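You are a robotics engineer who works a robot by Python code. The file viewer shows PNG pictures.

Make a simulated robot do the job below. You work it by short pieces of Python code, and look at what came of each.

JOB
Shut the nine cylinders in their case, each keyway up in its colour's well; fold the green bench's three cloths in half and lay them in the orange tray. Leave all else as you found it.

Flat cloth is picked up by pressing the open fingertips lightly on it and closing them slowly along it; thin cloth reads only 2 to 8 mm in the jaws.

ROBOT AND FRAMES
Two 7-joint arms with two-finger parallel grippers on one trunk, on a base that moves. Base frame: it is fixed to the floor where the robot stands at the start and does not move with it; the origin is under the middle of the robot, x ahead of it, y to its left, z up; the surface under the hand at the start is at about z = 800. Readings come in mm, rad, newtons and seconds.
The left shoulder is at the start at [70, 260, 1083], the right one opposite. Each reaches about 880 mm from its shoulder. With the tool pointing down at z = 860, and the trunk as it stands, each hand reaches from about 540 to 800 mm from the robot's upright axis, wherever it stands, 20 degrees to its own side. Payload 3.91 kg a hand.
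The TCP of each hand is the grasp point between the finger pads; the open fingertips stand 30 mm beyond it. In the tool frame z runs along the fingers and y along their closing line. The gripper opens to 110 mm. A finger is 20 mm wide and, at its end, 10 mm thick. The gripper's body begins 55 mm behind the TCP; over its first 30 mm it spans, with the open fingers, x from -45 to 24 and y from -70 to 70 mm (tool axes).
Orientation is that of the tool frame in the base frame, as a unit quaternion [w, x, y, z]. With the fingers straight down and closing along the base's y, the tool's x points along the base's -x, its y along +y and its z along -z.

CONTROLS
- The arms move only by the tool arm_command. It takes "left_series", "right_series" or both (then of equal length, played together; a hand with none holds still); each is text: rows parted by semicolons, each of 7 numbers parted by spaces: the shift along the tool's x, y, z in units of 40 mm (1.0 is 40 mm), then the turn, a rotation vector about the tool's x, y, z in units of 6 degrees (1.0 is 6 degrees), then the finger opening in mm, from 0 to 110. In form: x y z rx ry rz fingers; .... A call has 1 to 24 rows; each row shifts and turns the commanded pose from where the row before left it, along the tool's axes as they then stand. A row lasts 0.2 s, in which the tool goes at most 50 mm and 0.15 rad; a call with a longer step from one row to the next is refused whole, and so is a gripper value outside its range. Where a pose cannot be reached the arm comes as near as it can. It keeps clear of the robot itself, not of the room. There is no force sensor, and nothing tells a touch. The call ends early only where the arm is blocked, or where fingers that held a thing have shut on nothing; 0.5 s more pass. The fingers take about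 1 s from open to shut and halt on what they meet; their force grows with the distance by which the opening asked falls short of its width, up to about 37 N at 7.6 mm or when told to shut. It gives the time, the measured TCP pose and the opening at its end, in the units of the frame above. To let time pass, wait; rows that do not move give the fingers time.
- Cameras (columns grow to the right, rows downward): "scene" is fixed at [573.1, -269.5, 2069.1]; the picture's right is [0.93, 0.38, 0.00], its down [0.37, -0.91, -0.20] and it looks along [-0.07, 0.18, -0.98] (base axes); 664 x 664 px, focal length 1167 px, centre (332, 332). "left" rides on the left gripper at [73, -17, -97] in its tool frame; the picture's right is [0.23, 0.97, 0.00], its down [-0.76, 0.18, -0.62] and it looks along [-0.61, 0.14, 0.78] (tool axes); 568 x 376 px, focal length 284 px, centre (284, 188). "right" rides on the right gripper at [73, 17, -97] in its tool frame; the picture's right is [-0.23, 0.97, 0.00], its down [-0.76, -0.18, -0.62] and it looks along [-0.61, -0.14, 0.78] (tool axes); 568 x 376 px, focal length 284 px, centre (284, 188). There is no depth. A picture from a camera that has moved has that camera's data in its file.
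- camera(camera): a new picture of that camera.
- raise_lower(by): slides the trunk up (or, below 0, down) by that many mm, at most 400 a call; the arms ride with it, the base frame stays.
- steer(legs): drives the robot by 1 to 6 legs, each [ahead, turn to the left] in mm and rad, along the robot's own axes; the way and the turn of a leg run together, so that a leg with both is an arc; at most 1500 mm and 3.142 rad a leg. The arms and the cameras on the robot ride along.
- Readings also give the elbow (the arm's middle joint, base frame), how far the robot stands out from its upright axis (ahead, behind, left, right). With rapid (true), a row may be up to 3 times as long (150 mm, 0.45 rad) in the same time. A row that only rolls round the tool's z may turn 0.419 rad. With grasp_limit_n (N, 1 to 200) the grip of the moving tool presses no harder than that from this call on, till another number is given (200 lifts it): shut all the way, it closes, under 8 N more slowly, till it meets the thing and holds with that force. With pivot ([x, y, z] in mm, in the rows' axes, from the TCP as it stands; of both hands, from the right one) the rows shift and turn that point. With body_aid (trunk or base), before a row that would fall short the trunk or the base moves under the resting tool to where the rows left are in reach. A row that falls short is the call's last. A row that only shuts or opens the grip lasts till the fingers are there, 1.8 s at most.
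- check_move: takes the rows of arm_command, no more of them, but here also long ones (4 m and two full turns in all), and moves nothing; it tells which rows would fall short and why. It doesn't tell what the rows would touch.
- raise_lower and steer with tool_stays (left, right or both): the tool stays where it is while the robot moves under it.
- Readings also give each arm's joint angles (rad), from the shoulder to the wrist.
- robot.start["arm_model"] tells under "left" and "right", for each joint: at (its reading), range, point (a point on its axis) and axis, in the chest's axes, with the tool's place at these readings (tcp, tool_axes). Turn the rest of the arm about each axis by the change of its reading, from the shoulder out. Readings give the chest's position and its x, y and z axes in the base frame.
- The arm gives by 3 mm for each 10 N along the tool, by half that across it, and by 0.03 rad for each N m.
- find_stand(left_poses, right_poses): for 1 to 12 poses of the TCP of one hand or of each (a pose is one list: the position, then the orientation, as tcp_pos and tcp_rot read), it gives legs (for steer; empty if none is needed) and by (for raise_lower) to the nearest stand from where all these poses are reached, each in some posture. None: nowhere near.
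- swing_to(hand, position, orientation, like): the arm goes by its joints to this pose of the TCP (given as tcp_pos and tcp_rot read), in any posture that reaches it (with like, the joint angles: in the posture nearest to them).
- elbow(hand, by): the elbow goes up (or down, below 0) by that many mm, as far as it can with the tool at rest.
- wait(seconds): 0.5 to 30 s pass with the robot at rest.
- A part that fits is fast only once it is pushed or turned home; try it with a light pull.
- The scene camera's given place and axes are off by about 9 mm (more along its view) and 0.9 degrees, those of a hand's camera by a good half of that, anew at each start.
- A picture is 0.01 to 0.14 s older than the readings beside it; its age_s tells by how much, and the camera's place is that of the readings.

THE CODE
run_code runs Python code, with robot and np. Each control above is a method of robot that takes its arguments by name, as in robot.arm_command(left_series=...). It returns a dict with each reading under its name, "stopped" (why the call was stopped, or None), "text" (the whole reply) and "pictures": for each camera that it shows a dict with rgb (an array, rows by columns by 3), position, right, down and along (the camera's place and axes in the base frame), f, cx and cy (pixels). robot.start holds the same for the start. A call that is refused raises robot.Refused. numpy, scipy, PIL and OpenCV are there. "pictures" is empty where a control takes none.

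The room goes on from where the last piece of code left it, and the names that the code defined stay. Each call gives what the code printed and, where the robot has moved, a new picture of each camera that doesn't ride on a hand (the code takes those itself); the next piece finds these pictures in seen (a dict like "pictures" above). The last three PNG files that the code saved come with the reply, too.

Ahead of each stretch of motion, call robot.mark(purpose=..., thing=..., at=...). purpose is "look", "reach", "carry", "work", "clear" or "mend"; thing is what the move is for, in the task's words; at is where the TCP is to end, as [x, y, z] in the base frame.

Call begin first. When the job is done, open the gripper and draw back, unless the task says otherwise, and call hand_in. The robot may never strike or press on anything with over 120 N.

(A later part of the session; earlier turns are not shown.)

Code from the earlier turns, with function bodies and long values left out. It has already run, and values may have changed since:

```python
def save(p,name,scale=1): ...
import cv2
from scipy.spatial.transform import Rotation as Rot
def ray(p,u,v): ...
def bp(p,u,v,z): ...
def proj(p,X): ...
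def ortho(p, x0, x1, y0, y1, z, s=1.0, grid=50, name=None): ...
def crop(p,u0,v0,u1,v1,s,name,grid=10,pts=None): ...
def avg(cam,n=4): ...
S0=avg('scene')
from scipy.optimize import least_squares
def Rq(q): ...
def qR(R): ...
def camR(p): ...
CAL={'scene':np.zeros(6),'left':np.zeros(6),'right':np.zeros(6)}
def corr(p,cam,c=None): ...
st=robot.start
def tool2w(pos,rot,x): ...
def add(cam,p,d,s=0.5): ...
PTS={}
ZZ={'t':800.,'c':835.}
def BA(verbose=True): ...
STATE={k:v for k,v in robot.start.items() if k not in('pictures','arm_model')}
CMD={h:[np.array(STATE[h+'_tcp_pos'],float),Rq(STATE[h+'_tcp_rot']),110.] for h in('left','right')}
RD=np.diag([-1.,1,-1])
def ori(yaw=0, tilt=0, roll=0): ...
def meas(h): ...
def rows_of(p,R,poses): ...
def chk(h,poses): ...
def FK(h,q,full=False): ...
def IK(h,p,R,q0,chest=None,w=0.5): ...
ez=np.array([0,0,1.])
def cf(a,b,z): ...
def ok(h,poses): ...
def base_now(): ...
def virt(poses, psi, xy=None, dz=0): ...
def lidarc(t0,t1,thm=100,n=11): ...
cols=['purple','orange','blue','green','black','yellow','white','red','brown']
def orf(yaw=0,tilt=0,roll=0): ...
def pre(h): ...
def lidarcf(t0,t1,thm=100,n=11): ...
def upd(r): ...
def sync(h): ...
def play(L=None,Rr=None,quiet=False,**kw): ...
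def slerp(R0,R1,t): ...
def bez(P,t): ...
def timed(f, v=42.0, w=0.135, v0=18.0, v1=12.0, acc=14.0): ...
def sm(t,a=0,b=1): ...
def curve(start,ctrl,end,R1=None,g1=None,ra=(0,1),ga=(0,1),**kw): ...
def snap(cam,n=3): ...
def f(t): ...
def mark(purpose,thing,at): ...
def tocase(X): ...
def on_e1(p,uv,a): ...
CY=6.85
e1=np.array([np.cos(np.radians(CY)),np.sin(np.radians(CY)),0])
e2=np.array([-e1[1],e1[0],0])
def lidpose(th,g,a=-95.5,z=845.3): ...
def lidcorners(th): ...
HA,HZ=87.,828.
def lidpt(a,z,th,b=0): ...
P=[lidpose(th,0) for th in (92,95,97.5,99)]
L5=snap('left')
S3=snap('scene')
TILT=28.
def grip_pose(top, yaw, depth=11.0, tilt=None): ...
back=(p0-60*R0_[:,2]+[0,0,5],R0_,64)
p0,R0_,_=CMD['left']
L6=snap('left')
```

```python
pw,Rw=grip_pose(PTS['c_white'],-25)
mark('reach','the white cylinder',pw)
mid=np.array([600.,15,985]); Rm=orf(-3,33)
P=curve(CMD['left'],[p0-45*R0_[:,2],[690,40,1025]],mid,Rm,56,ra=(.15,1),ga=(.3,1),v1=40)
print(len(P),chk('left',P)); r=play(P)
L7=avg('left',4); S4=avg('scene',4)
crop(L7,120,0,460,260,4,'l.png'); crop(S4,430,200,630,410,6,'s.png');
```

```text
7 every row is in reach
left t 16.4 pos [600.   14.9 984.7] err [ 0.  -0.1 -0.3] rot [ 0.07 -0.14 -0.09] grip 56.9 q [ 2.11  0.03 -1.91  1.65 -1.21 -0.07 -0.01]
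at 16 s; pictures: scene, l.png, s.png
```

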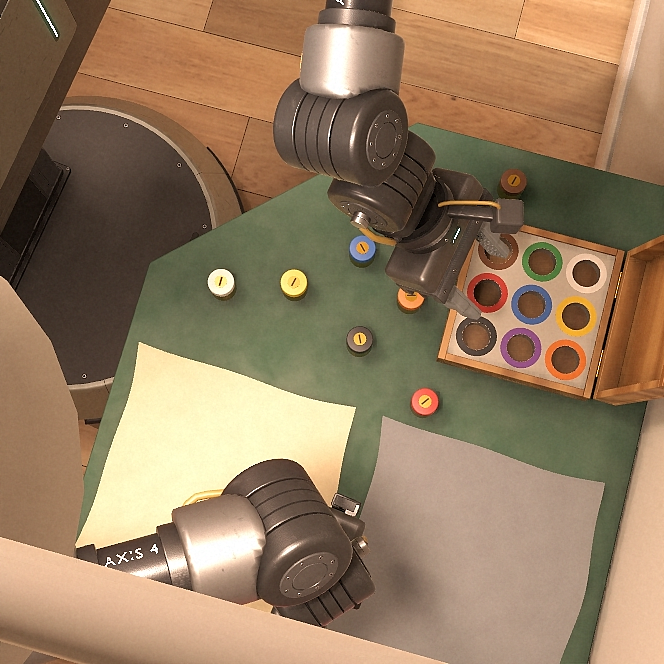

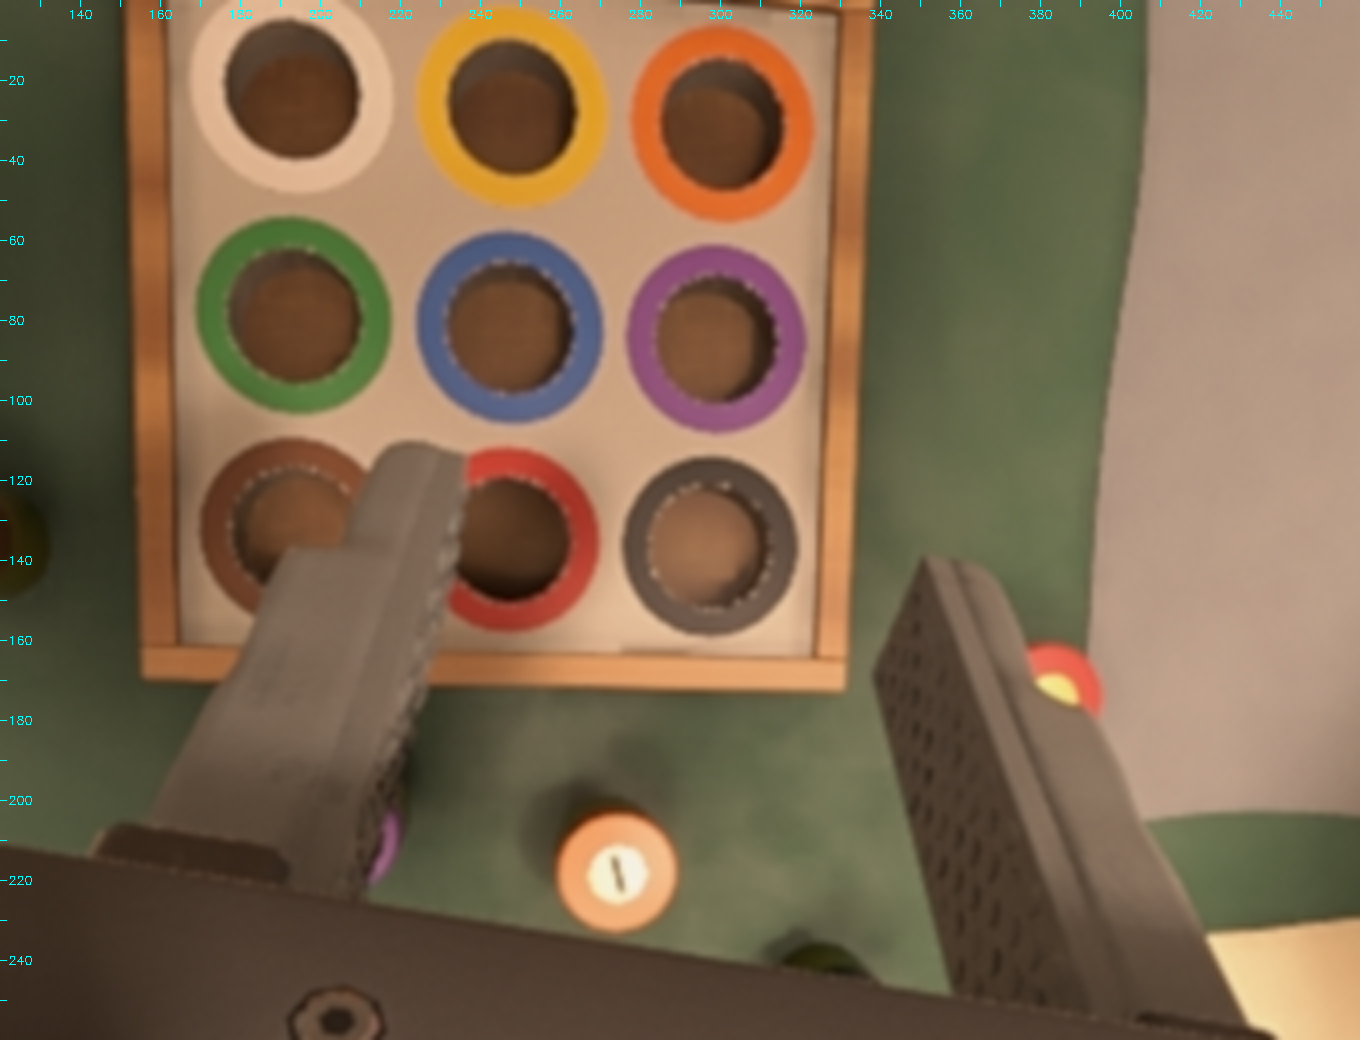

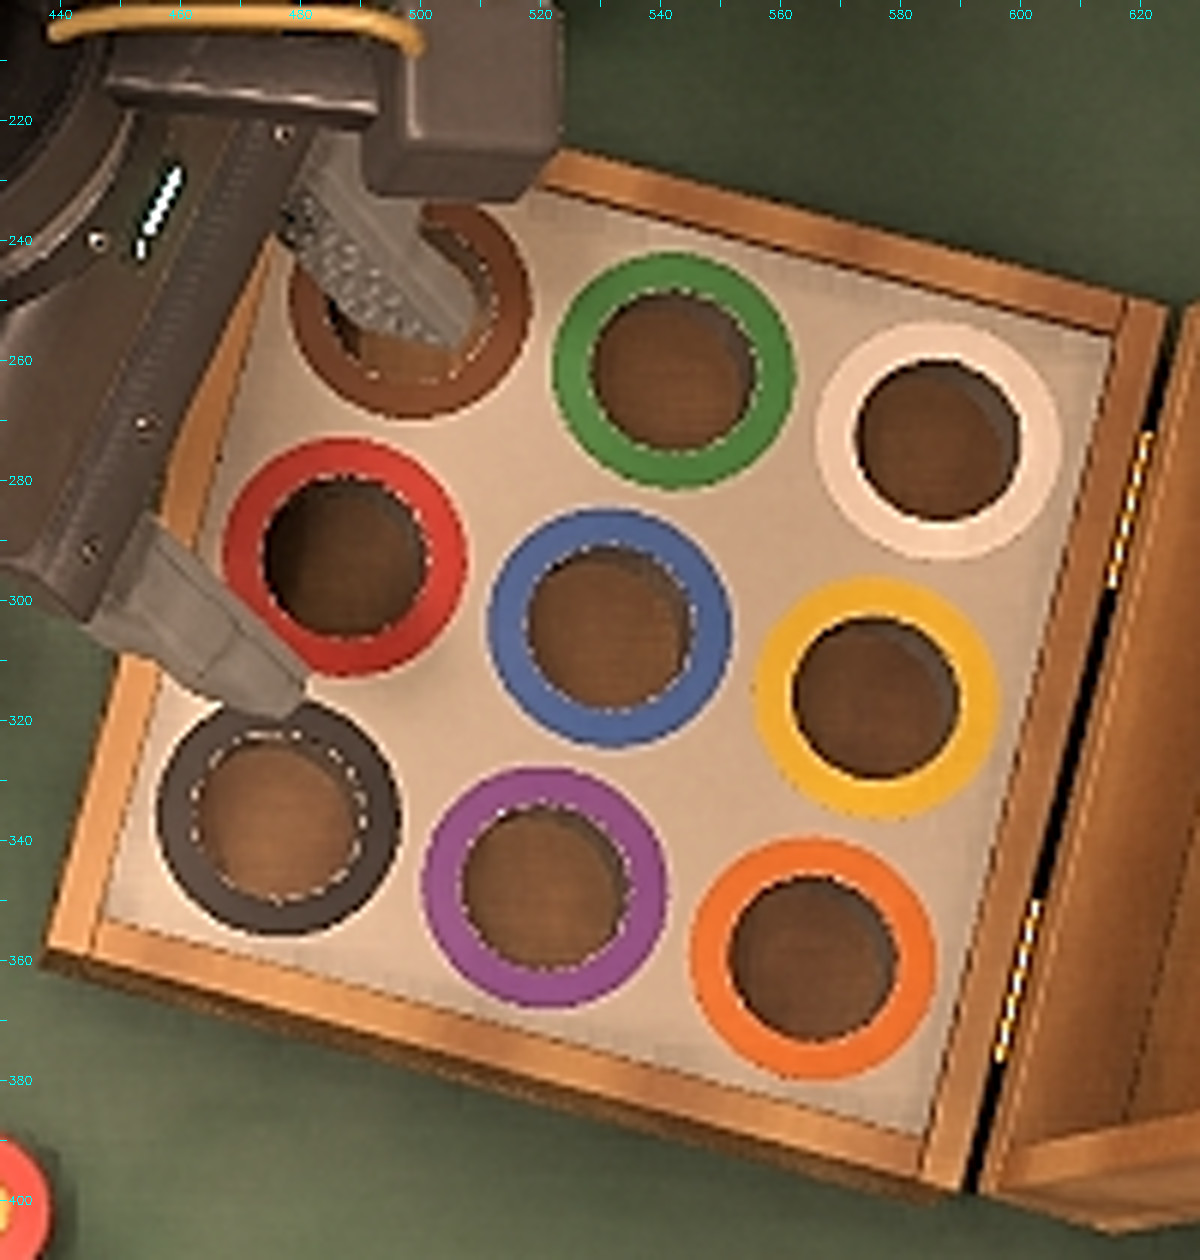

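```python
from scipy.ndimage import map_coordinates, gaussian_filter1d
def fitcirc(p,c,r,span=2.5,fixr=False,its=3,ang=None,mask=None,dbg=None):
    c=np.array(c,float); img=p['rgb'].astype(float); H,W=img.shape[:2]
    A=np.radians(np.arange(0,360,4.)) if ang is None else np.radians(ang)
    D=np.stack([np.cos(A),np.sin(A),0*A],1); rr0=r
    for it in range(its):
        rs=r+np.arange(-span,span+.01,.1)
        X=c+D[:,None,:]*rs[None,:,None]; uv=proj(p,X)
        V=np.stack([map_coordinates(img[...,k],[uv[...,1]-.5,uv[...,0]-.5],order=1,mode='nearest') for k in range(3)],-1)
        G=np.linalg.norm(gaussian_filter1d(V,3,axis=1,order=1,mode='nearest'),axis=-1)
        k=G.argmax(1); gm=G.max(1)
        re=np.array([np.sum(rs*w)/max(np.sum(w),1e-9) for w in (np.clip(G[i]-.6*gm[i],0,None)*(np.abs(rs-rs[k[i]])<1.2) for i in range(len(A)))])
        good=(k>1)&(k<len(rs)-2)&(gm>0.25)&(uv[...,0].min(1)>1)&(uv[...,0].max(1)<W-1)&(uv[...,1].min(1)>1)&(uv[...,1].max(1)<H-1)
        if mask is not None:
            ui=np.clip(uv[...,0].astype(int),0,W-1); vi=np.clip(uv[...,1].astype(int),0,H-1); good&=~mask[vi,ui].any(1)
        if good.sum()<8: return None
        E=(c+D*re[:,None])[good][:,:2]
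        f=lambda x: np.linalg.norm(E-x[:2],axis=1)-(rr0 if fixr else x[2])
        s=least_squares(f,[c[0],c[1],r],loss='cauchy',f_scale=.15)
        c[:2]=s.x[:2]; r=rr0 if fixr else s.x[2]; span=max(1.5,span*.7)
    res=f(s.x); inl=np.abs(res)<.35
    if dbg is not None: dbg+=list(proj(p,np.c_[E,np.full(len(E),c[2])])[inl])
    return c,r,int(inl.sum()),float(res[inl].std()) if inl.any() else 9.
WELL={'brown':(-1,1),'red':(-1,0),'black':(-1,-1),'green':(0,1),'blue':(0,0),'purple':(0,-1),'white':(1,1),'yellow':(1,0),'orange':(1,-1)}
ZZ['w']=821.
for nm,cam,p in(('S4','scene',S4),('S3','scene',None),('L7','left',L7)):
    if p is None: continue
    pc=corr(p,cam)
    for c,(i,j) in WELL.items():
        o=fitcirc(pc,cf(49*i,49*j,821),21.7); n=fitcirc(pc,o[0],14.9,span=1.8)
        print(nm,c,tocase(o[0]).round(2),round(o[1],2),o[2],round(o[3],2),'| hole',tocase(n[0]).round(2),round(n[1],2),n[2])
        if o[2]>45: add(cam,p,{'w_'+c:proj(pc,o[0])},0.25 if cam=='scene' else 0.4)
pc=corr(S0,'scene')
for c in cols:
    o=fitcirc(pc,PTS['c_'+c]-[0,0,.7],14,span=1.5); n=fitcirc(pc,PTS['c_'+c],6.3,span=1.5); print(c,(o[0]-PTS['c_'+c]).round(2),round(o[1],2),o[2],(n[0]-PTS['c_'+c]).round(2),round(n[1],2),n[2])
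```

```text
S4 brown [-49.81  50.63 821.  ] 22.38 62 0.17 | hole [-48.98  50.25 821.  ] 15.07 38
S4 red [-4.988e+01  6.100e-01  8.210e+02] 22.45 73 0.15 | hole [-4.973e+01  4.400e-01  8.210e+02] 15.16 71
S4 black [-49.89 -49.4  821.  ] 22.39 82 0.14 | hole [-49.42 -49.4  821.  ] 15.57 63
S4 green [1.700e-01 5.074e+01 8.210e+02] 22.44 84 0.15 | hole [1.800e-01 5.061e+01 8.210e+02] 15.2 73
S4 blue [1.80e-01 6.00e-01 8.21e+02] 22.45 87 0.16 | hole [-1.00e-02  6.30e-01  8.21e+02] 15.18 72
S4 purple [ 1.100e-01 -4.937e+01  8.210e+02] 22.42 83 0.14 | hole [ 7.00e-02 -4.96e+01  8.21e+02] 15.08 63
S4 white [ 50.26  50.7  821.  ] 22.51 86 0.17 | hole [ 50.24  50.62 821.  ] 15.34 86
S4 yellow [5.019e+01 6.400e-01 8.210e+02] 22.36 86 0.11 | hole [5.02e+01 6.10e-01 8.21e+02] 15.32 87
S4 orange [ 50.17 -49.41 821.  ] 22.4 86 0.15 | hole [ 50.11 -49.44 821.  ] 15.29 78
L7 brown [-50.47  50.13 821.  ] 22.21 58 0.1 | hole [-50.55  50.04 821.  ] 14.75 49
L7 red [-5.063e+01 -4.000e-02  8.210e+02] 22.2 64 0.08 | hole [-5.053e+01 -1.100e-01  8.210e+02] 14.85 79
L7 black [-50.75 -50.25 821.  ] 22.18 90 0.07 | hole [-50.57 -49.36 821.  ] 15.47 59
L7 green [-4.200e-01  4.993e+01  8.210e+02] 22.26 90 0.07 | hole [-4.300e-01  4.991e+01  8.210e+02] 15.02 89
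L7 blue [-5.30e-01 -2.10e-01  8.21e+02] 22.25 90 0.05 | hole [-6.70e-01 -8.00e-02  8.21e+02] 14.89 87
L7 purple [-5.900e-01 -5.028e+01  8.210e+02] 22.27 90 0.09 | hole [-7.200e-01 -5.025e+01  8.210e+02] 14.95 89
L7 white [ 49.75  49.85 821.  ] 22.59 69 0.08 | hole [ 49.67  49.83 821.  ] 15.09 90
L7 yellow [ 4.954e+01 -2.900e-01  8.210e+02] 22.08 83 0.07 | hole [ 4.951e+01 -2.200e-01  8.210e+02] 15.04 90
L7 orange [ 49.42 -50.38 821.  ] 22.22 90 0.08 | hole [ 49.38 -50.26 821.  ] 15.01 88
purple [ 0.04 -0.24 -0.7 ] 14.22 88 [ 0.04 -0.14  0.  ] 6.73 82
orange [ 0.01 -0.24 -0.7 ] 14.28 87 [ 0.06 -0.23  0.  ] 6.83 71
blue [-0.03 -0.29 -0.7 ] 14.09 90 [-0.06 -0.06  0.  ] 6.75 89
green [ 0.06 -0.29 -0.7 ] 14.18 90 [ 0.11 -0.18  0.  ] 6.75 82
black [-0.04 -0.58 -0.7 ] 13.64 72 [-0.01 -0.26  0.  ] 6.78 90
yellow [ 0.29 -0.33 -0.7 ] 14.35 88 [ 0.33 -0.36  0.  ] 6.9 68
white [ 0.07 -0.22 -0.7 ] 14.41 80 [ 0.02 -0.15  0.  ] 6.84 51
red [ 0.15 -0.18 -0.7 ] 14.05 88 [ 0.12 -0.03  0.  ] 6.79 85
brown [-0.22 -0.18 -0.7 ] 14.18 86 [-0.25  0.24  0.  ] 6.67 88
at 16 s; pictures: none, as the robot has not moved
```

```python
add('left',L7,dict(c_orange=(120+618/4,874/4)),0.5)
BA(False); print({k:round(v,1) for k,v in ZZ.items()}); print({c:tocase(PTS['w_'+c]).round(1) for c in WELL if 'w_'+c in PTS})
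pw,Rw=grip_pose(PTS['c_white']-[0,0,1.3],-25)
ppre=pw+[0,0,26]
P=curve(CMD['left'],[[480,-10,975],ppre+[10,0,50]],ppre,Rw,46,ra=(0,.8),ga=(0,.6),v0=30)
print(len(P),chk('left',P)); r=play(P)
L8=avg('left',3); Lc=corr(L8,'left')
dbg=[]; o=fitcirc(Lc,PTS['c_white']-[0,0,1.3],14,span=2.5,dbg=dbg); print(o,PTS['c_white'])
crop(L8,120,0,460,260,4,'l.png',pts=dbg[::3]+[proj(Lc,PTS[k]) for k in PTS]);
```

```text
{'t': np.float64(800.2), 'c': np.float64(835.3), 'lid': np.float64(855.0), 'tab': np.float64(849.1), 'w': np.float64(823.5)}
{'brown': array([-50.7,  49.9, 823.5]), 'red': array([-50.8,   0. , 823.5]), 'black': array([-50.9, -49.8, 823.5]), 'green': array([ -0.9,  49.8, 823.5]), 'blue': array([-1.000e+00, -1.000e-01,  8.235e+02]), 'purple': array([ -1.1, -49.8, 823.5]), 'white': array([ 49. ,  49.7, 823.5]), 'yellow': array([ 4.880e+01, -1.000e-01,  8.235e+02]), 'orange': array([ 48.7, -49.9, 823.4])}
9 every row is in reach
left t 18.8 pos [341.4 -56.1 877.2] err [-0.8 -0.1  0.3] rot [-0.04 -0.09 -0.24] grip 45.7 q [ 2.1  -0.32 -1.81  2.32 -1.22 -0.3   0.63]
(array([351.37488837, -61.62334996, 834.03361033]), np.float64(14.519317488072442), 90, 0.08834499415589588) [352.52892693 -60.81903948 835.33361033]
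at 19 s; pictures: scene, l.png
```

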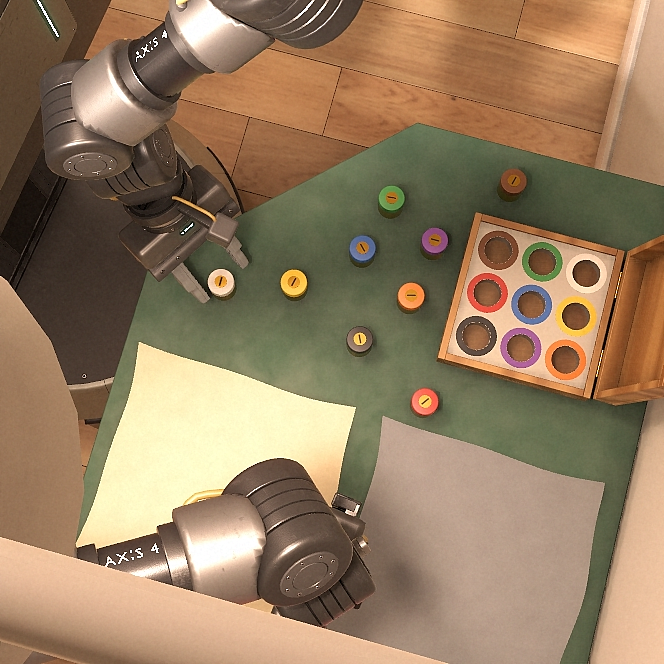

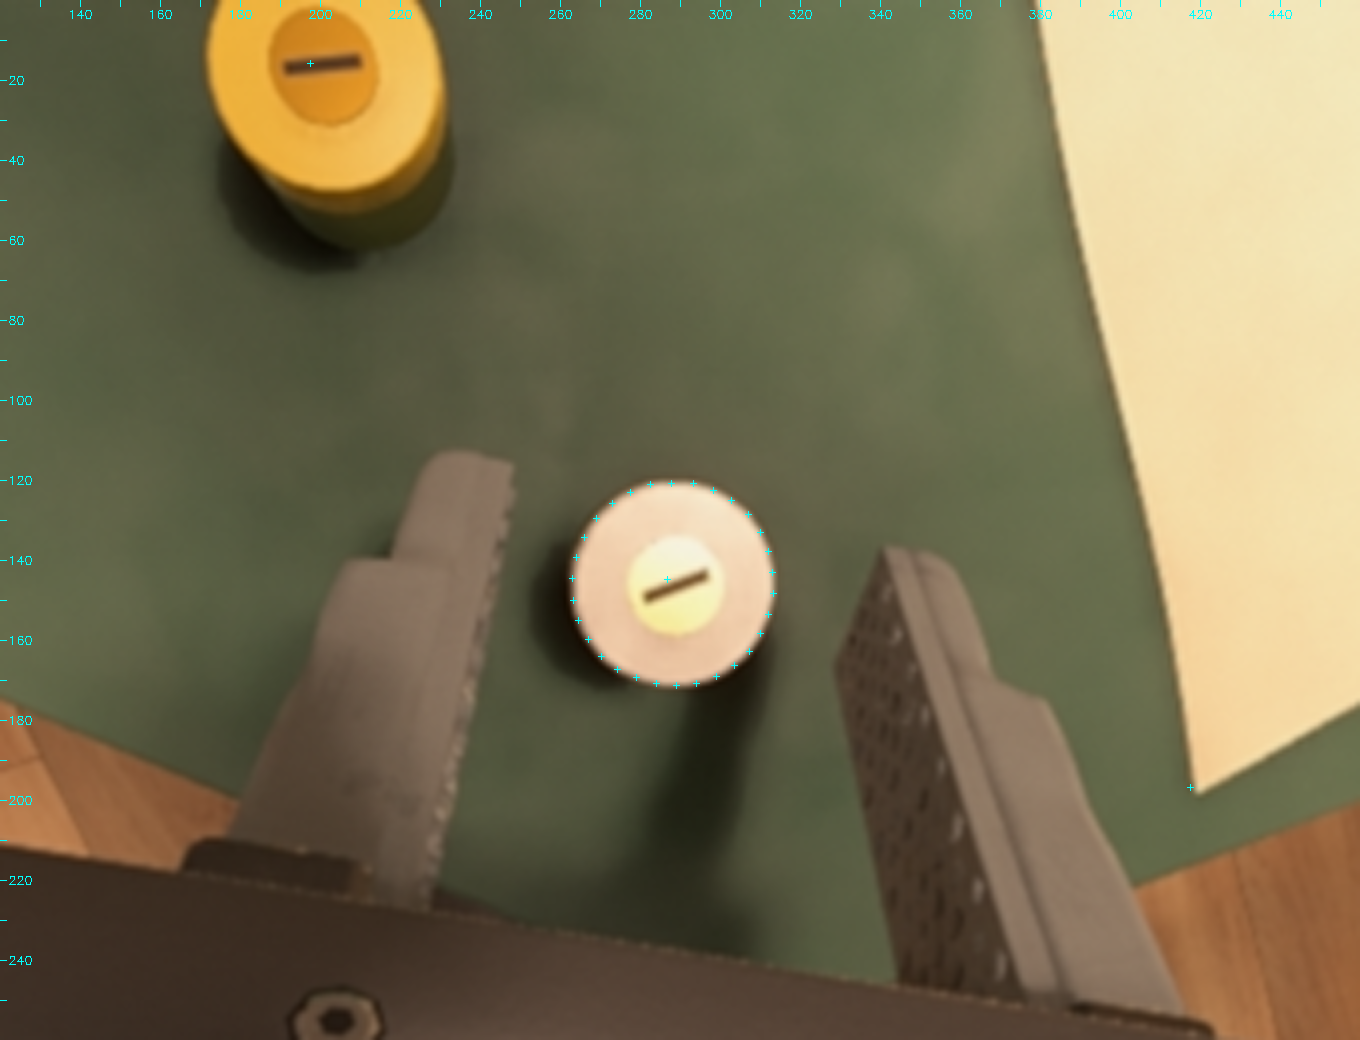

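```python
add('left',L8,dict(c_white=(120+676/4,585/4),c_yellow=(120+322/4,64/4),t_yNL=(120+1196/4,795/4)),0.5)
BA(False); print({k:round(v,1) for k,v in ZZ.items()},CAL['left'][:3].round(1),np.degrees(CAL['left'][3:]).round(2))
Lc=corr(L8,'left'); ZT=ZZ['c']-1.0
o=fitcirc(Lc,[*PTS['c_white'][:2],ZT],14.2,span=2.5); print(o,PTS['c_white'])
off=meas('left')[0]-CMD['left'][0]
pw,Rw=grip_pose(o[0],-25); pw=pw-off*[.5,.5,0]
P=curve(CMD['left'],[],pw,Rw,42,v=20,v0=14,v1=8,acc=6)
r=play(P+[(pw,Rw,0)],grasp_limit_n=25)
L9=avg('left',3); Lc=corr(L9,'left')
dbg=[]; o=fitcirc(Lc,o[0],14.2,span=2.5,dbg=dbg); print(o)
pl,Rl=meas('left'); INH=Rl.T@(o[0]-pl); print(INH)
crop(L9,120,0,460,260,4,'l.png',pts=dbg[::3]);
```

```text
{'t': np.float64(800.4), 'c': np.float64(835.5), 'lid': np.float64(855.1), 'tab': np.float64(849.2), 'w': np.float64(823.3)} [-3.6  2.8 -1. ] [-0.11  0.06 -0.29]
(array([351.49315468, -61.47051865, 834.51745946]), np.float64(14.539464386098011), 90, 0.08824905805057069) [351.72098613 -61.63478983 835.51755004]
left t 21.0 pos [340.9 -57.  852. ] err [-0.6 -0.4  0.6] rot [-0.01  0.02 -0.24] grip 28.3 q [ 2.04 -0.36 -1.87  2.3  -1.22 -0.36  0.63]
(array([352.15956643, -61.20706519, 834.51745946]), np.float64(14.379118530040701), 76, 0.09681431790858258)
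[ 2.3722608  -1.00165088 21.05909618]
at 21 s; pictures: scene, l.png
```

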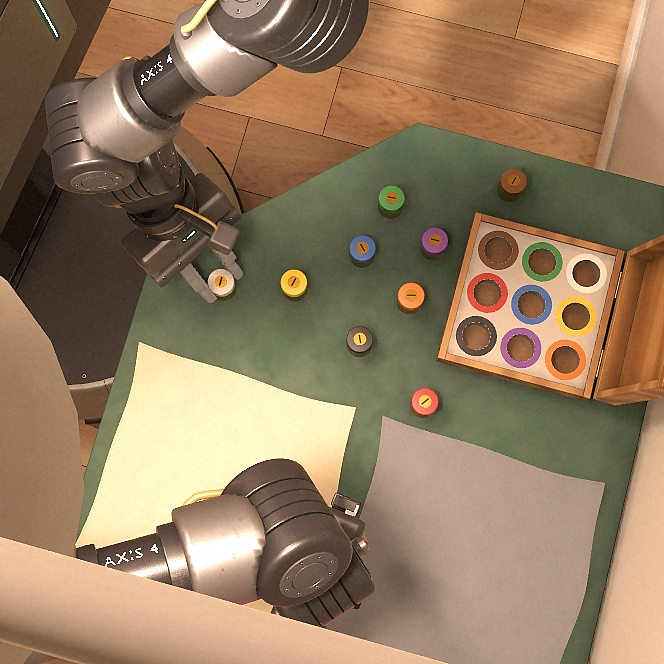

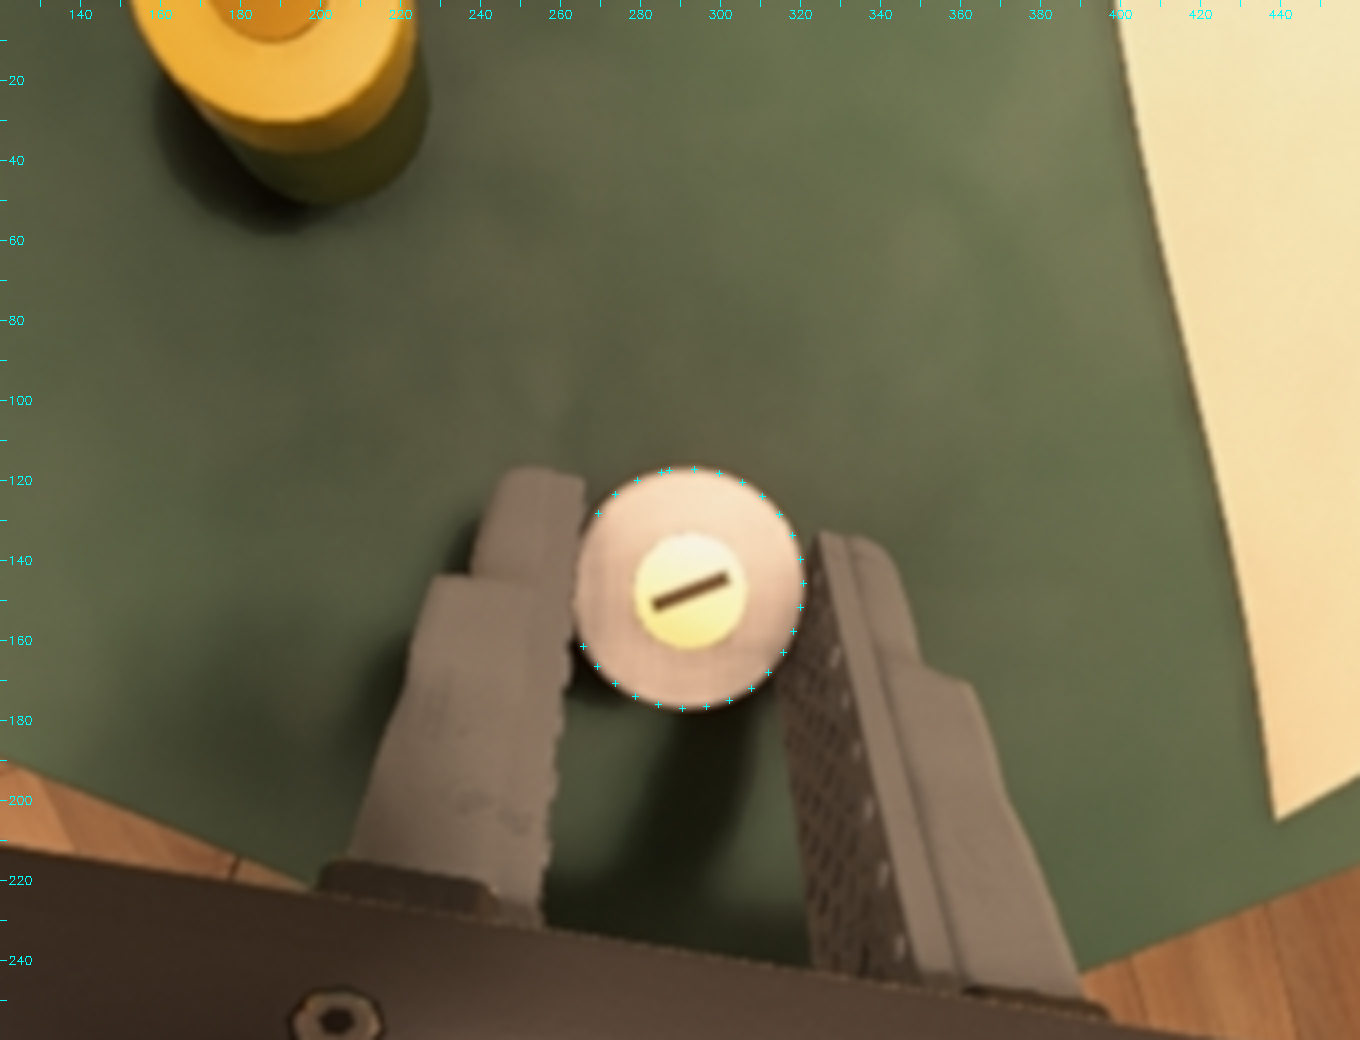

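```python
HC=34.3; RCY=14.3; ZW=ZZ['w']
def wellpos(c):
    i,j=WELL[c]; ws=[PTS['w_'+k]-50*(WELL[k][0]*e1+WELL[k][1]*e2) for k in WELL]
    return np.mean(ws,0)+50*(i*e1+j*e2)
def carry_to(c,inh,yaw=None,gap=6.):
    R1=orf(CY if yaw is None else yaw,TILT); w=wellpos(c)
    end=np.array([w[0],w[1],ZW+gap+HC])-R1@inh
    p0=CMD['left'][0]; d=np.linalg.norm((end-p0)[:2]); hh=np.clip(d*.25,65,90)
    return curve(CMD['left'],[p0+[0,0,hh+8],end+[0,0,hh-12]],end,R1,0,ra=(.15,.85),v=44,v0=16,v1=12)
def look_well(c,inh,name='l.png',n=3):
    p=corr(avg('left',n),'left'); pl,Rl=meas('left'); dbg=[]
    top=fitcirc(p,pl+Rl@inh,RCY,span=2.0,dbg=dbg)
    # mask: gripper, fingers and the held cylinder
    m=np.zeros(p['rgb'].shape[:2],np.uint8)
    def hull(X): cv2.fillConvexPoly(m,cv2.convexHull(proj(p,X).astype(np.float32)).astype(np.int32),1)
    for s in(-1,1):
        hull([pl+Rl@np.array([x,s*y,z]) for x in(-11,11) for y,z in((13,31),(25.5,31),(13,0),(25.5,0))])
        hull([pl+Rl@np.array([x,s*y,z]) for x in(-11,11) for y,z in((13,7),(31,7),(13,-55),(36,-55))])
    A=np.radians(np.arange(0,360,10)); hull([top[0]+[(RCY+.6)*np.cos(a),(RCY+.6)*np.sin(a),-h] for a in A for h in(0,HC)])
    uu,vv=np.meshgrid(np.arange(568),np.arange(376)); m[vv>203+(uu-65)*0.157-4]=1
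    m=m>0; est=[]
    for k in WELL:
        if max(abs(WELL[k][0]-WELL[c][0]),abs(WELL[k][1]-WELL[c][1]))>1: continue
        if k in DONE: continue
        d2=[]; o=fitcirc(p,wellpos(k),22.3,span=2.5,fixr=True,mask=m,dbg=d2)
        if o and o[2]>=25:
            e=o[0]-wellpos(k); est.append((k,e[:2].round(2),o[2],round(o[3],2))); dbg+=d2
    crop(p,120,0,460,260,4,name,pts=dbg[::2])
    return top,est,p
DONE=[]
P=carry_to('white',INH); print(len(P),chk('left',P))
mark('carry','the white cylinder',P[-1][0]-[0,0,24])
r=play(P)
top,est,p=look_well('white',INH); print(top,wellpos('white')); print(est)
```

```text
13 every row is in reach
STOPPED stopped in row 5 (left hand): the held thing left the tool; the commanded pose is now the measured one
clock: 22.8
left_tcp_pos: [462.1, -5.5, 924.7]
left_tcp_rot: [0.03, 0.963, -0.122, 0.239]
left_grip_width: 0.0
left_joint angles: [2.103, -0.017, -1.864, 2.105, -1.187, -0.155, 0.291]
left_elbow: [400.0, 224.0, 1268.0]
right_tcp_pos: [569.4, -303.4, 968.5]
right_tcp_rot: [-0.001, 0.0, 1.0, 0.0]
right_grip_width: 110.0
right_joint angles: [2.204, 0.51, -2.236, 1.564, -1.255, 0.546, 2.527]
right_elbow: [357.0, -424.0, 1271.0]
left joints allow a turn about the tool's z of: [3.316, -2.618]
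trunk travel left (down, up): [-594.0, 346.0]
robot x, y, heading: [3.4, 1.0, 0.002]
stands out: [620.0, 280.0, 320.0, 510.0]
chest position: [0.4, 0.2, 1083.7]
chest axes: [[1.0, 0.0, -0.0004], [0.0, 1.0, -0.0002], [0.0004, 0.0002, 1.0]]
stopped in row 5 (left hand): the held thing left the tool; the commanded pose is now the measured one
(array([471.16479567,  -7.49786116, 907.19355673]), np.float64(13.477253433474894), 32, 0.17015086493006973) [720.3379014  100.87499482 823.26821509]
[]
at 23 s; pictures: scene, l.png
```

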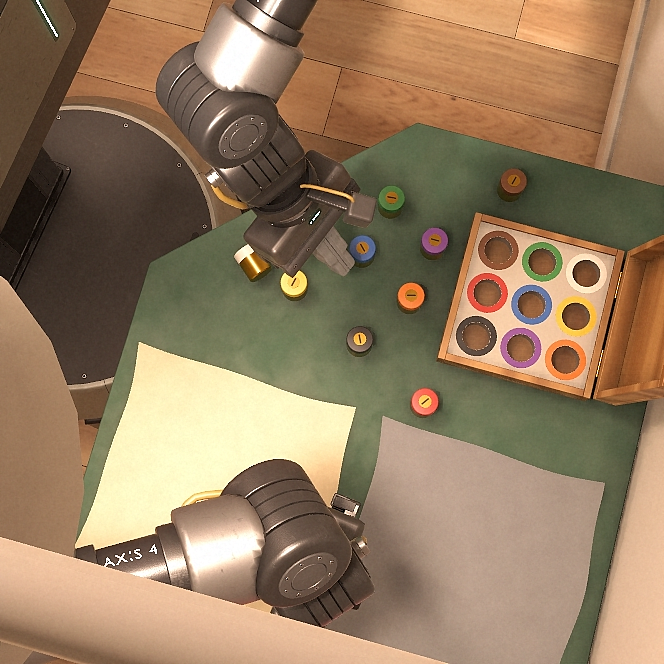

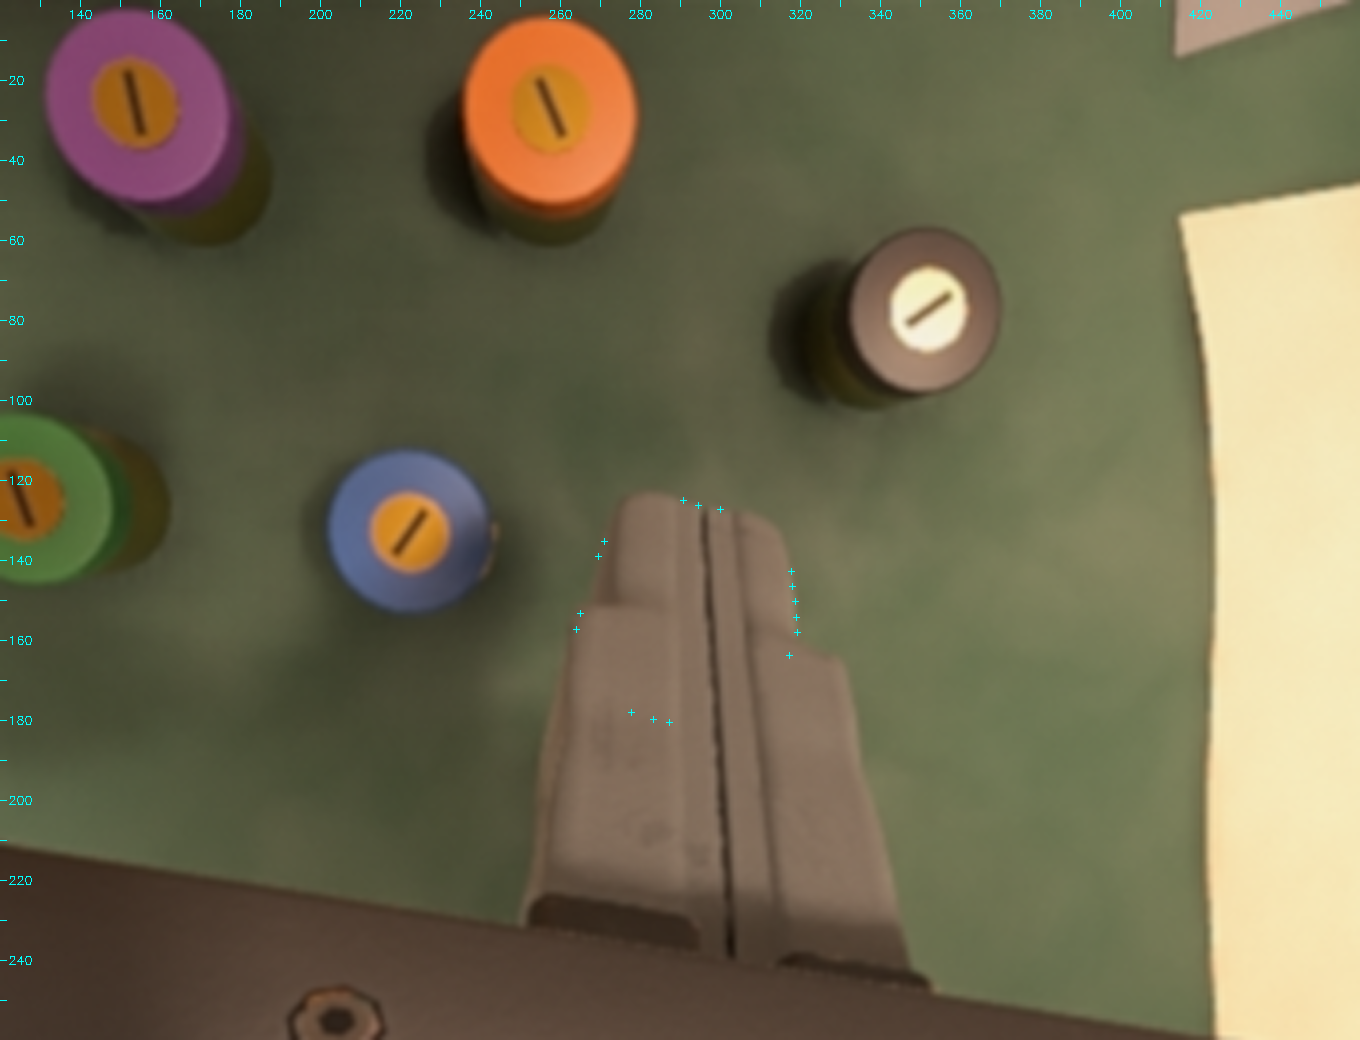

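```python
CMD['left'][2]=0
S5=avg('scene',4); Sc=corr(S5,'scene')
crop(S5,215,225,315,305,10,'s.png')
ortho(Sc,320,470,-100,60,814.7,6,grid=10,name='s2.png');
```

```text
at 23 s; pictures: s.png, s2.png
```

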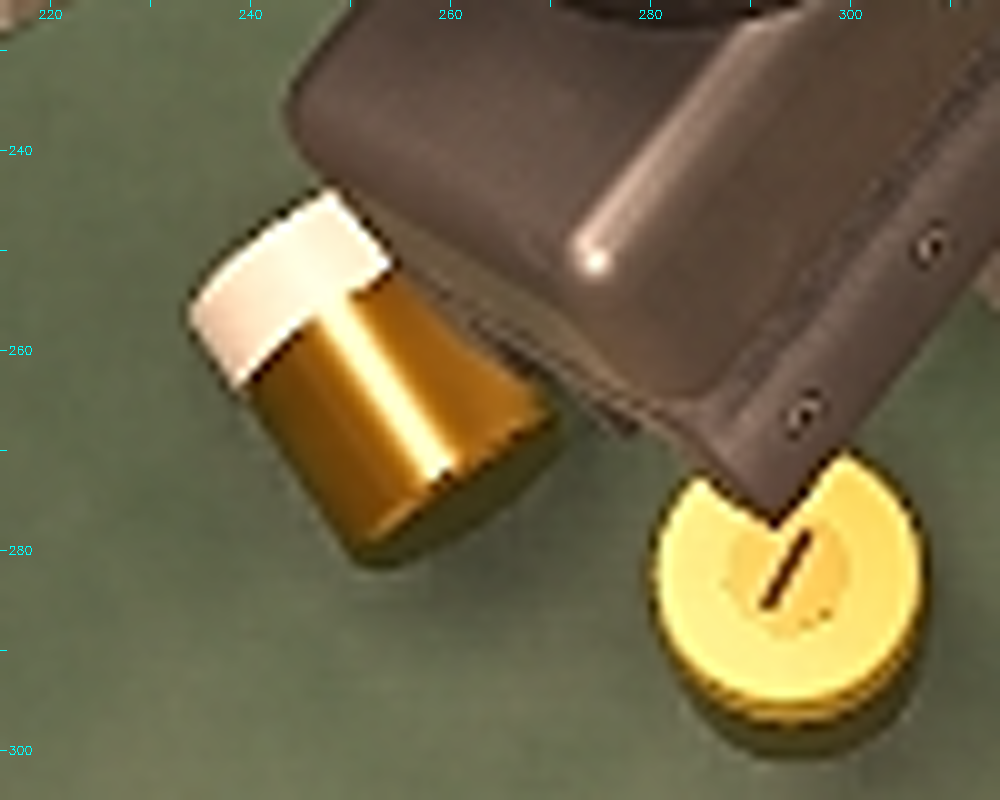

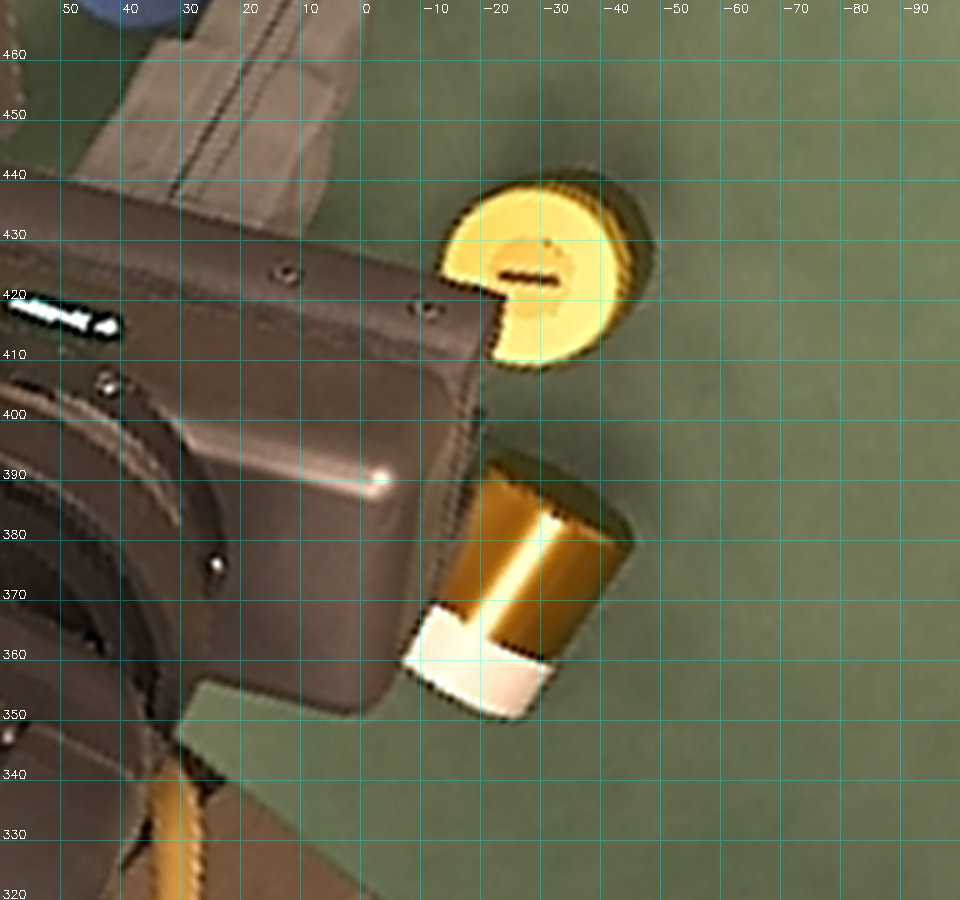

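```python
ZTB=ZZ['t']
def cylpts(cap,d,n=24):
    d=d/np.linalg.norm(d); u=np.cross(d,ez); u/=np.linalg.norm(u); v=np.cross(u,d); A=np.linspace(0,2*np.pi,n,endpoint=False)
    return np.array([cap+s*d+RCY*(np.cos(a)*u+np.sin(a)*v) for s in(0,HC) for a in A])
ya=-33.; dl=np.array([np.cos(np.radians(ya)),np.sin(np.radians(ya)),0]); cap=np.array([358.5,-14.5,ZTB+RCY])
crop(S5,215,225,315,305,10,'s.png',pts=proj(Sc,cylpts(cap,dl)))
print('yellow',fitcirc(Sc,PTS['c_yellow']-[0,0,1],14.3,span=1.5),PTS['c_yellow'])
Rp=ori(ya,45); pp=cap+20*dl-Rp@np.array([-6.,0,30]); print(pp)
p0,R0_,_=CMD['left']
for sgn in(1,-1):
    via=[(p0+[-30,0,10],Rot.from_euler('z',-20,degrees=True).as_matrix()@Rot.from_euler('y',-35,degrees=True).as_matrix()@Rot.from_euler('z',180+sgn*a,degrees=True).as_matrix()@RD,46) for a in(80,160)]
    print(sgn,chk('left',via+[(pp+[0,0,40],Rp,46),(pp,Rp,46)]))
Rf=orf(ya,45); pf=cap+20*dl-Rf@np.array([6.,0,30])
print('flipped',chk('left',[(pf+[0,0,40],Rf,46),(pf,Rf,46),(pf+[0,0,60],orf(ya,0),46),(pf+[60,0,30],orf(ya,-45),46)]))
for q7 in(-2.8,2.8):
    q=np.array(STATE['left_joint angles']); q[6]=q7; print(IK('left',pp,Rp,q))
w=wellpos('white'); Rw=orf(CY,45); print(chk('left',[(w+[-18,0,60],Rw,0),(w+[-18,0,25],Rw,0)]))
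```

```text
yellow (array([426.17676376, -32.20629226, 834.59350138]), np.float64(14.4056172887192), 73, 0.15676458161061602) [426.2059493  -32.31764567 835.59350138]
[353.92434411 -11.52853432 831.66422664]
1 left hand would fall short: row 2, 3, 4 (row 2: joint 5, 7 at its end (1 is at the shoulder); short by 3.0 mm and 0.175 rad; another posture of the arm reaches the last pose; with body_aid the robot looks for a place from which the rows are in reach)
-1 left hand would fall short: row 3, 4 (row 3: the arm would meet the robot's body; short by 29.0 mm and 0.157 rad; another posture of the arm reaches the last pose; with body_aid the robot looks for a place from which the rows are in reach)
flipped left hand would fall short: row 1, 2, 4 (row 1: the arm would meet the robot's body; short by 23.0 mm and 0.087 rad; the last pose is in reach with the trunk moved by -50.0 mm; with body_aid the robot looks for a place from which the rows are in reach)
(array([ 1.90686671, -0.38143   , -2.09833677,  2.49327   , -1.44608   ,
       -0.88119007, -2.29053802]), np.float64(13.50707494835984))
(array([ 2.09716474, -0.2832838 , -2.54563   ,  2.49327   , -0.16890254,
       -1.1489259 ,  2.98197   ]), np.float64(38.41154637701426))
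every row is in reach
at 23 s; pictures: scene, s.png
```

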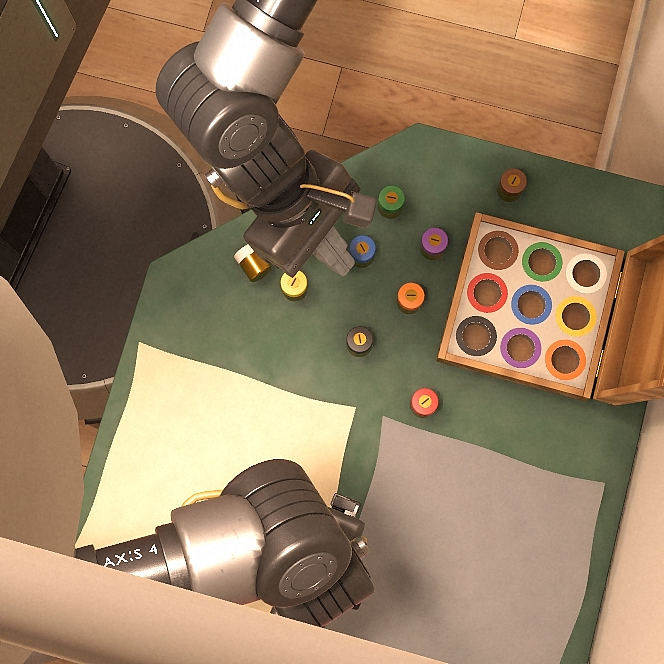

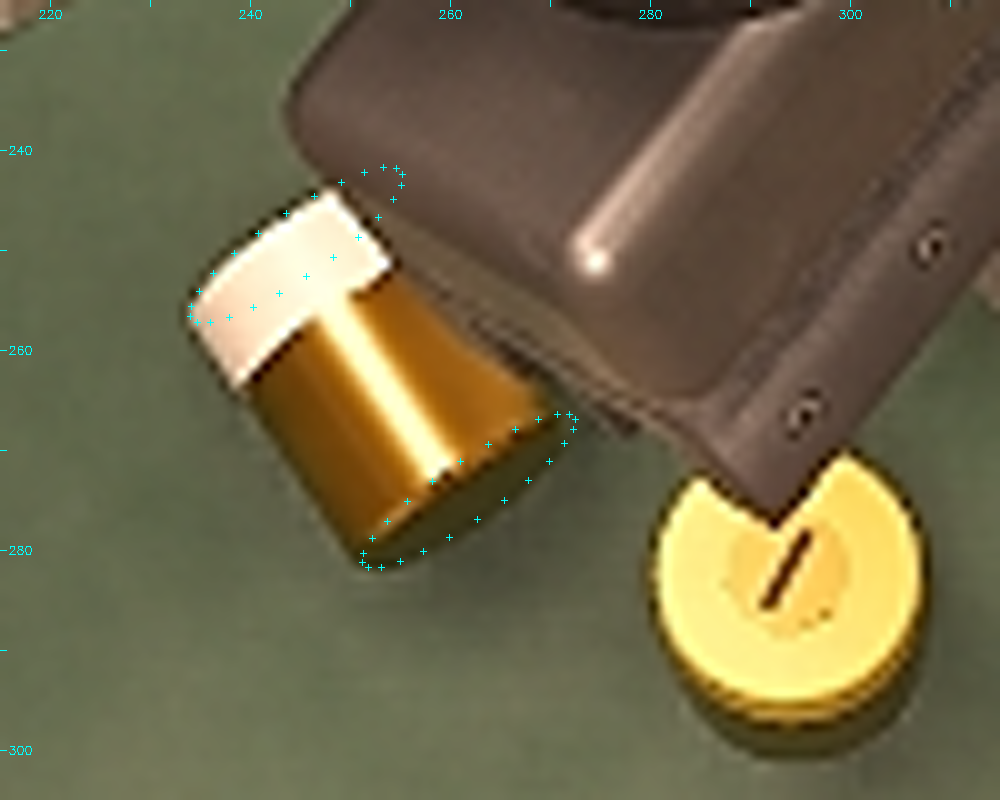

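```python
def RZ(a): return Rot.from_euler('z',a,degrees=True).as_matrix()
def RY(a): return Rot.from_euler('y',a,degrees=True).as_matrix()
for dz in (0,-50,-100,50,100):
  s=''
  for tl in (45,40,35,30):
    Rp=ori(ya,tl); pp=cap+20*dl-Rp@np.array([-5.,0,30])
    via=[(p0+[-30,0,0],RZ(-20)@RY(-25)@RZ(180-a)@RD,46) for a in(80,160)]
    o,t=ok('left',via+virt([(pp+[0,0,40],Rp,46),(pp,Rp,46)],np.degrees(STATE['robot x, y, heading'][2]),dz=dz))
    print(dz,tl,t[:130])
for tl in(45,50,55,60):
    for yw in(CY,-10):
        Rw=orf(yw,tl); pe=np.array([w[0],w[1],830])-Rw@np.array([-5.,0,30]); print(tl,yw,chk('left',[(pe+[0,0,60],Rw,0),(pe,Rw,0)])[:130])
```

```text
0 45 left hand would fall short: row 3, 4 (row 3: joint 4 at its end (1 is at the shoulder); short by 20.0 mm and 0.14 rad; another pos
0 40 left hand would fall short: row 3, 4 (row 3: joint 4 at its end (1 is at the shoulder); short by 7.0 mm and 0.052 rad; another pos
0 35 every row is in reach
0 30 every row is in reach
-50 45 left hand would fall short: row 3, 4 (row 3: joint 4 at its end (1 is at the shoulder); short by 19.0 mm and 0.157 rad; the last p
-50 40 left hand would fall short: row 3, 4 (row 3: the arm would meet the robot's body; short by 9.0 mm and 0.07 rad; the last pose is i
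-50 35 every row is in reach
-50 30 every row is in reach
-100 45 left hand would fall short: row 3, 4 (row 3: joint 4 at its end (1 is at the shoulder); short by 17.0 mm and 0.122 rad; the last p
-100 40 left hand would fall short: row 3, 4 (row 3: joint 4 at its end (1 is at the shoulder); short by 6.0 mm and 0.035 rad; the last po
-100 35 every row is in reach
-100 30 every row is in reach
50 45 left hand would fall short: row 3, 4 (row 3: the arm would meet the robot's body; short by 33.0 mm and 0.157 rad; another posture 
50 40 every row is in reach
50 35 every row is in reach
50 30 every row is in reach
100 45 left hand would fall short: row 3, 4 (row 3: joint 2, 5 at its end (1 is at the shoulder); short by 31.0 mm and 0.122 rad; another
100 40 every row is in reach
100 35 every row is in reach
100 30 every row is in reach
45 6.85 every row is in reach
45 -10 every row is in reach
50 6.85 every row is in reach
50 -10 every row is in reach
55 6.85 every row is in reach
55 -10 every row is in reach
60 6.85 every row is in reach
60 -10 every row is in reach
at 23 s; pictures: scene
```

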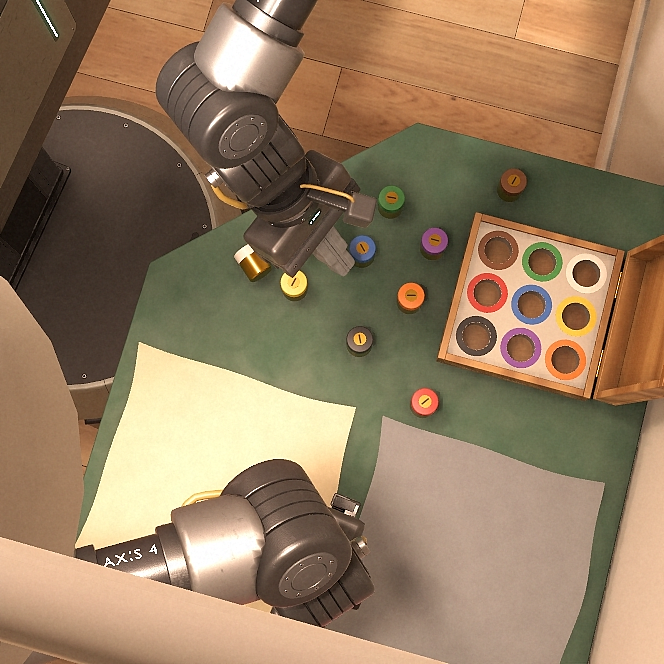

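```python
Sc0=corr(S0,'scene'); T0=np.array(st['left_tcp_pos'])
def on_y(p,uv,y):
    d=ray(p,*uv); o=p['position']; return o+d*(y-o[1])/d[1]
m=on_y(Sc0,((326+340)/2,(76+46)/2),T0[1]); print('box top outer mid',m-T0)
a=bp(Sc0,326,76,m[2]); print(a-T0); print('bottom outer',on_y(Sc0,(327.2,90.8),a[1])-T0,'bottom inner',on_y(Sc0,(306.4,83.6),a[1])-T0)
print('cam',[ (on_y(Sc0,uv,T0[1]-17)-T0).round(0) for uv in((174,12),(175,28),(192,40),(208,33),(192,2))])
crop(S0,160,0,360,170,6,'s.png',pts=proj(Sc0,[T0+RD@np.array(x,float) for x in[(-45,-50,-55),(24,-50,-55),(73,-17,-97),(0,0,-135)]]));
```

```text
box top outer mid [4.51314093e+01 8.52651283e-14 9.72855388e+01]
[ 44.71060279 -15.22961327  97.2855388 ]
bottom outer [ 45.44297759 -15.22961327  63.73381172] bottom inner [ 24.98510905 -15.22961327  61.79515658]
cam [array([-98., -17., 115.]), array([-102.,  -17.,   79.]), array([-87., -17.,  66.]), array([-67., -17.,  97.]), array([-75., -17., 151.])]
at 23 s; pictures: s.png
```

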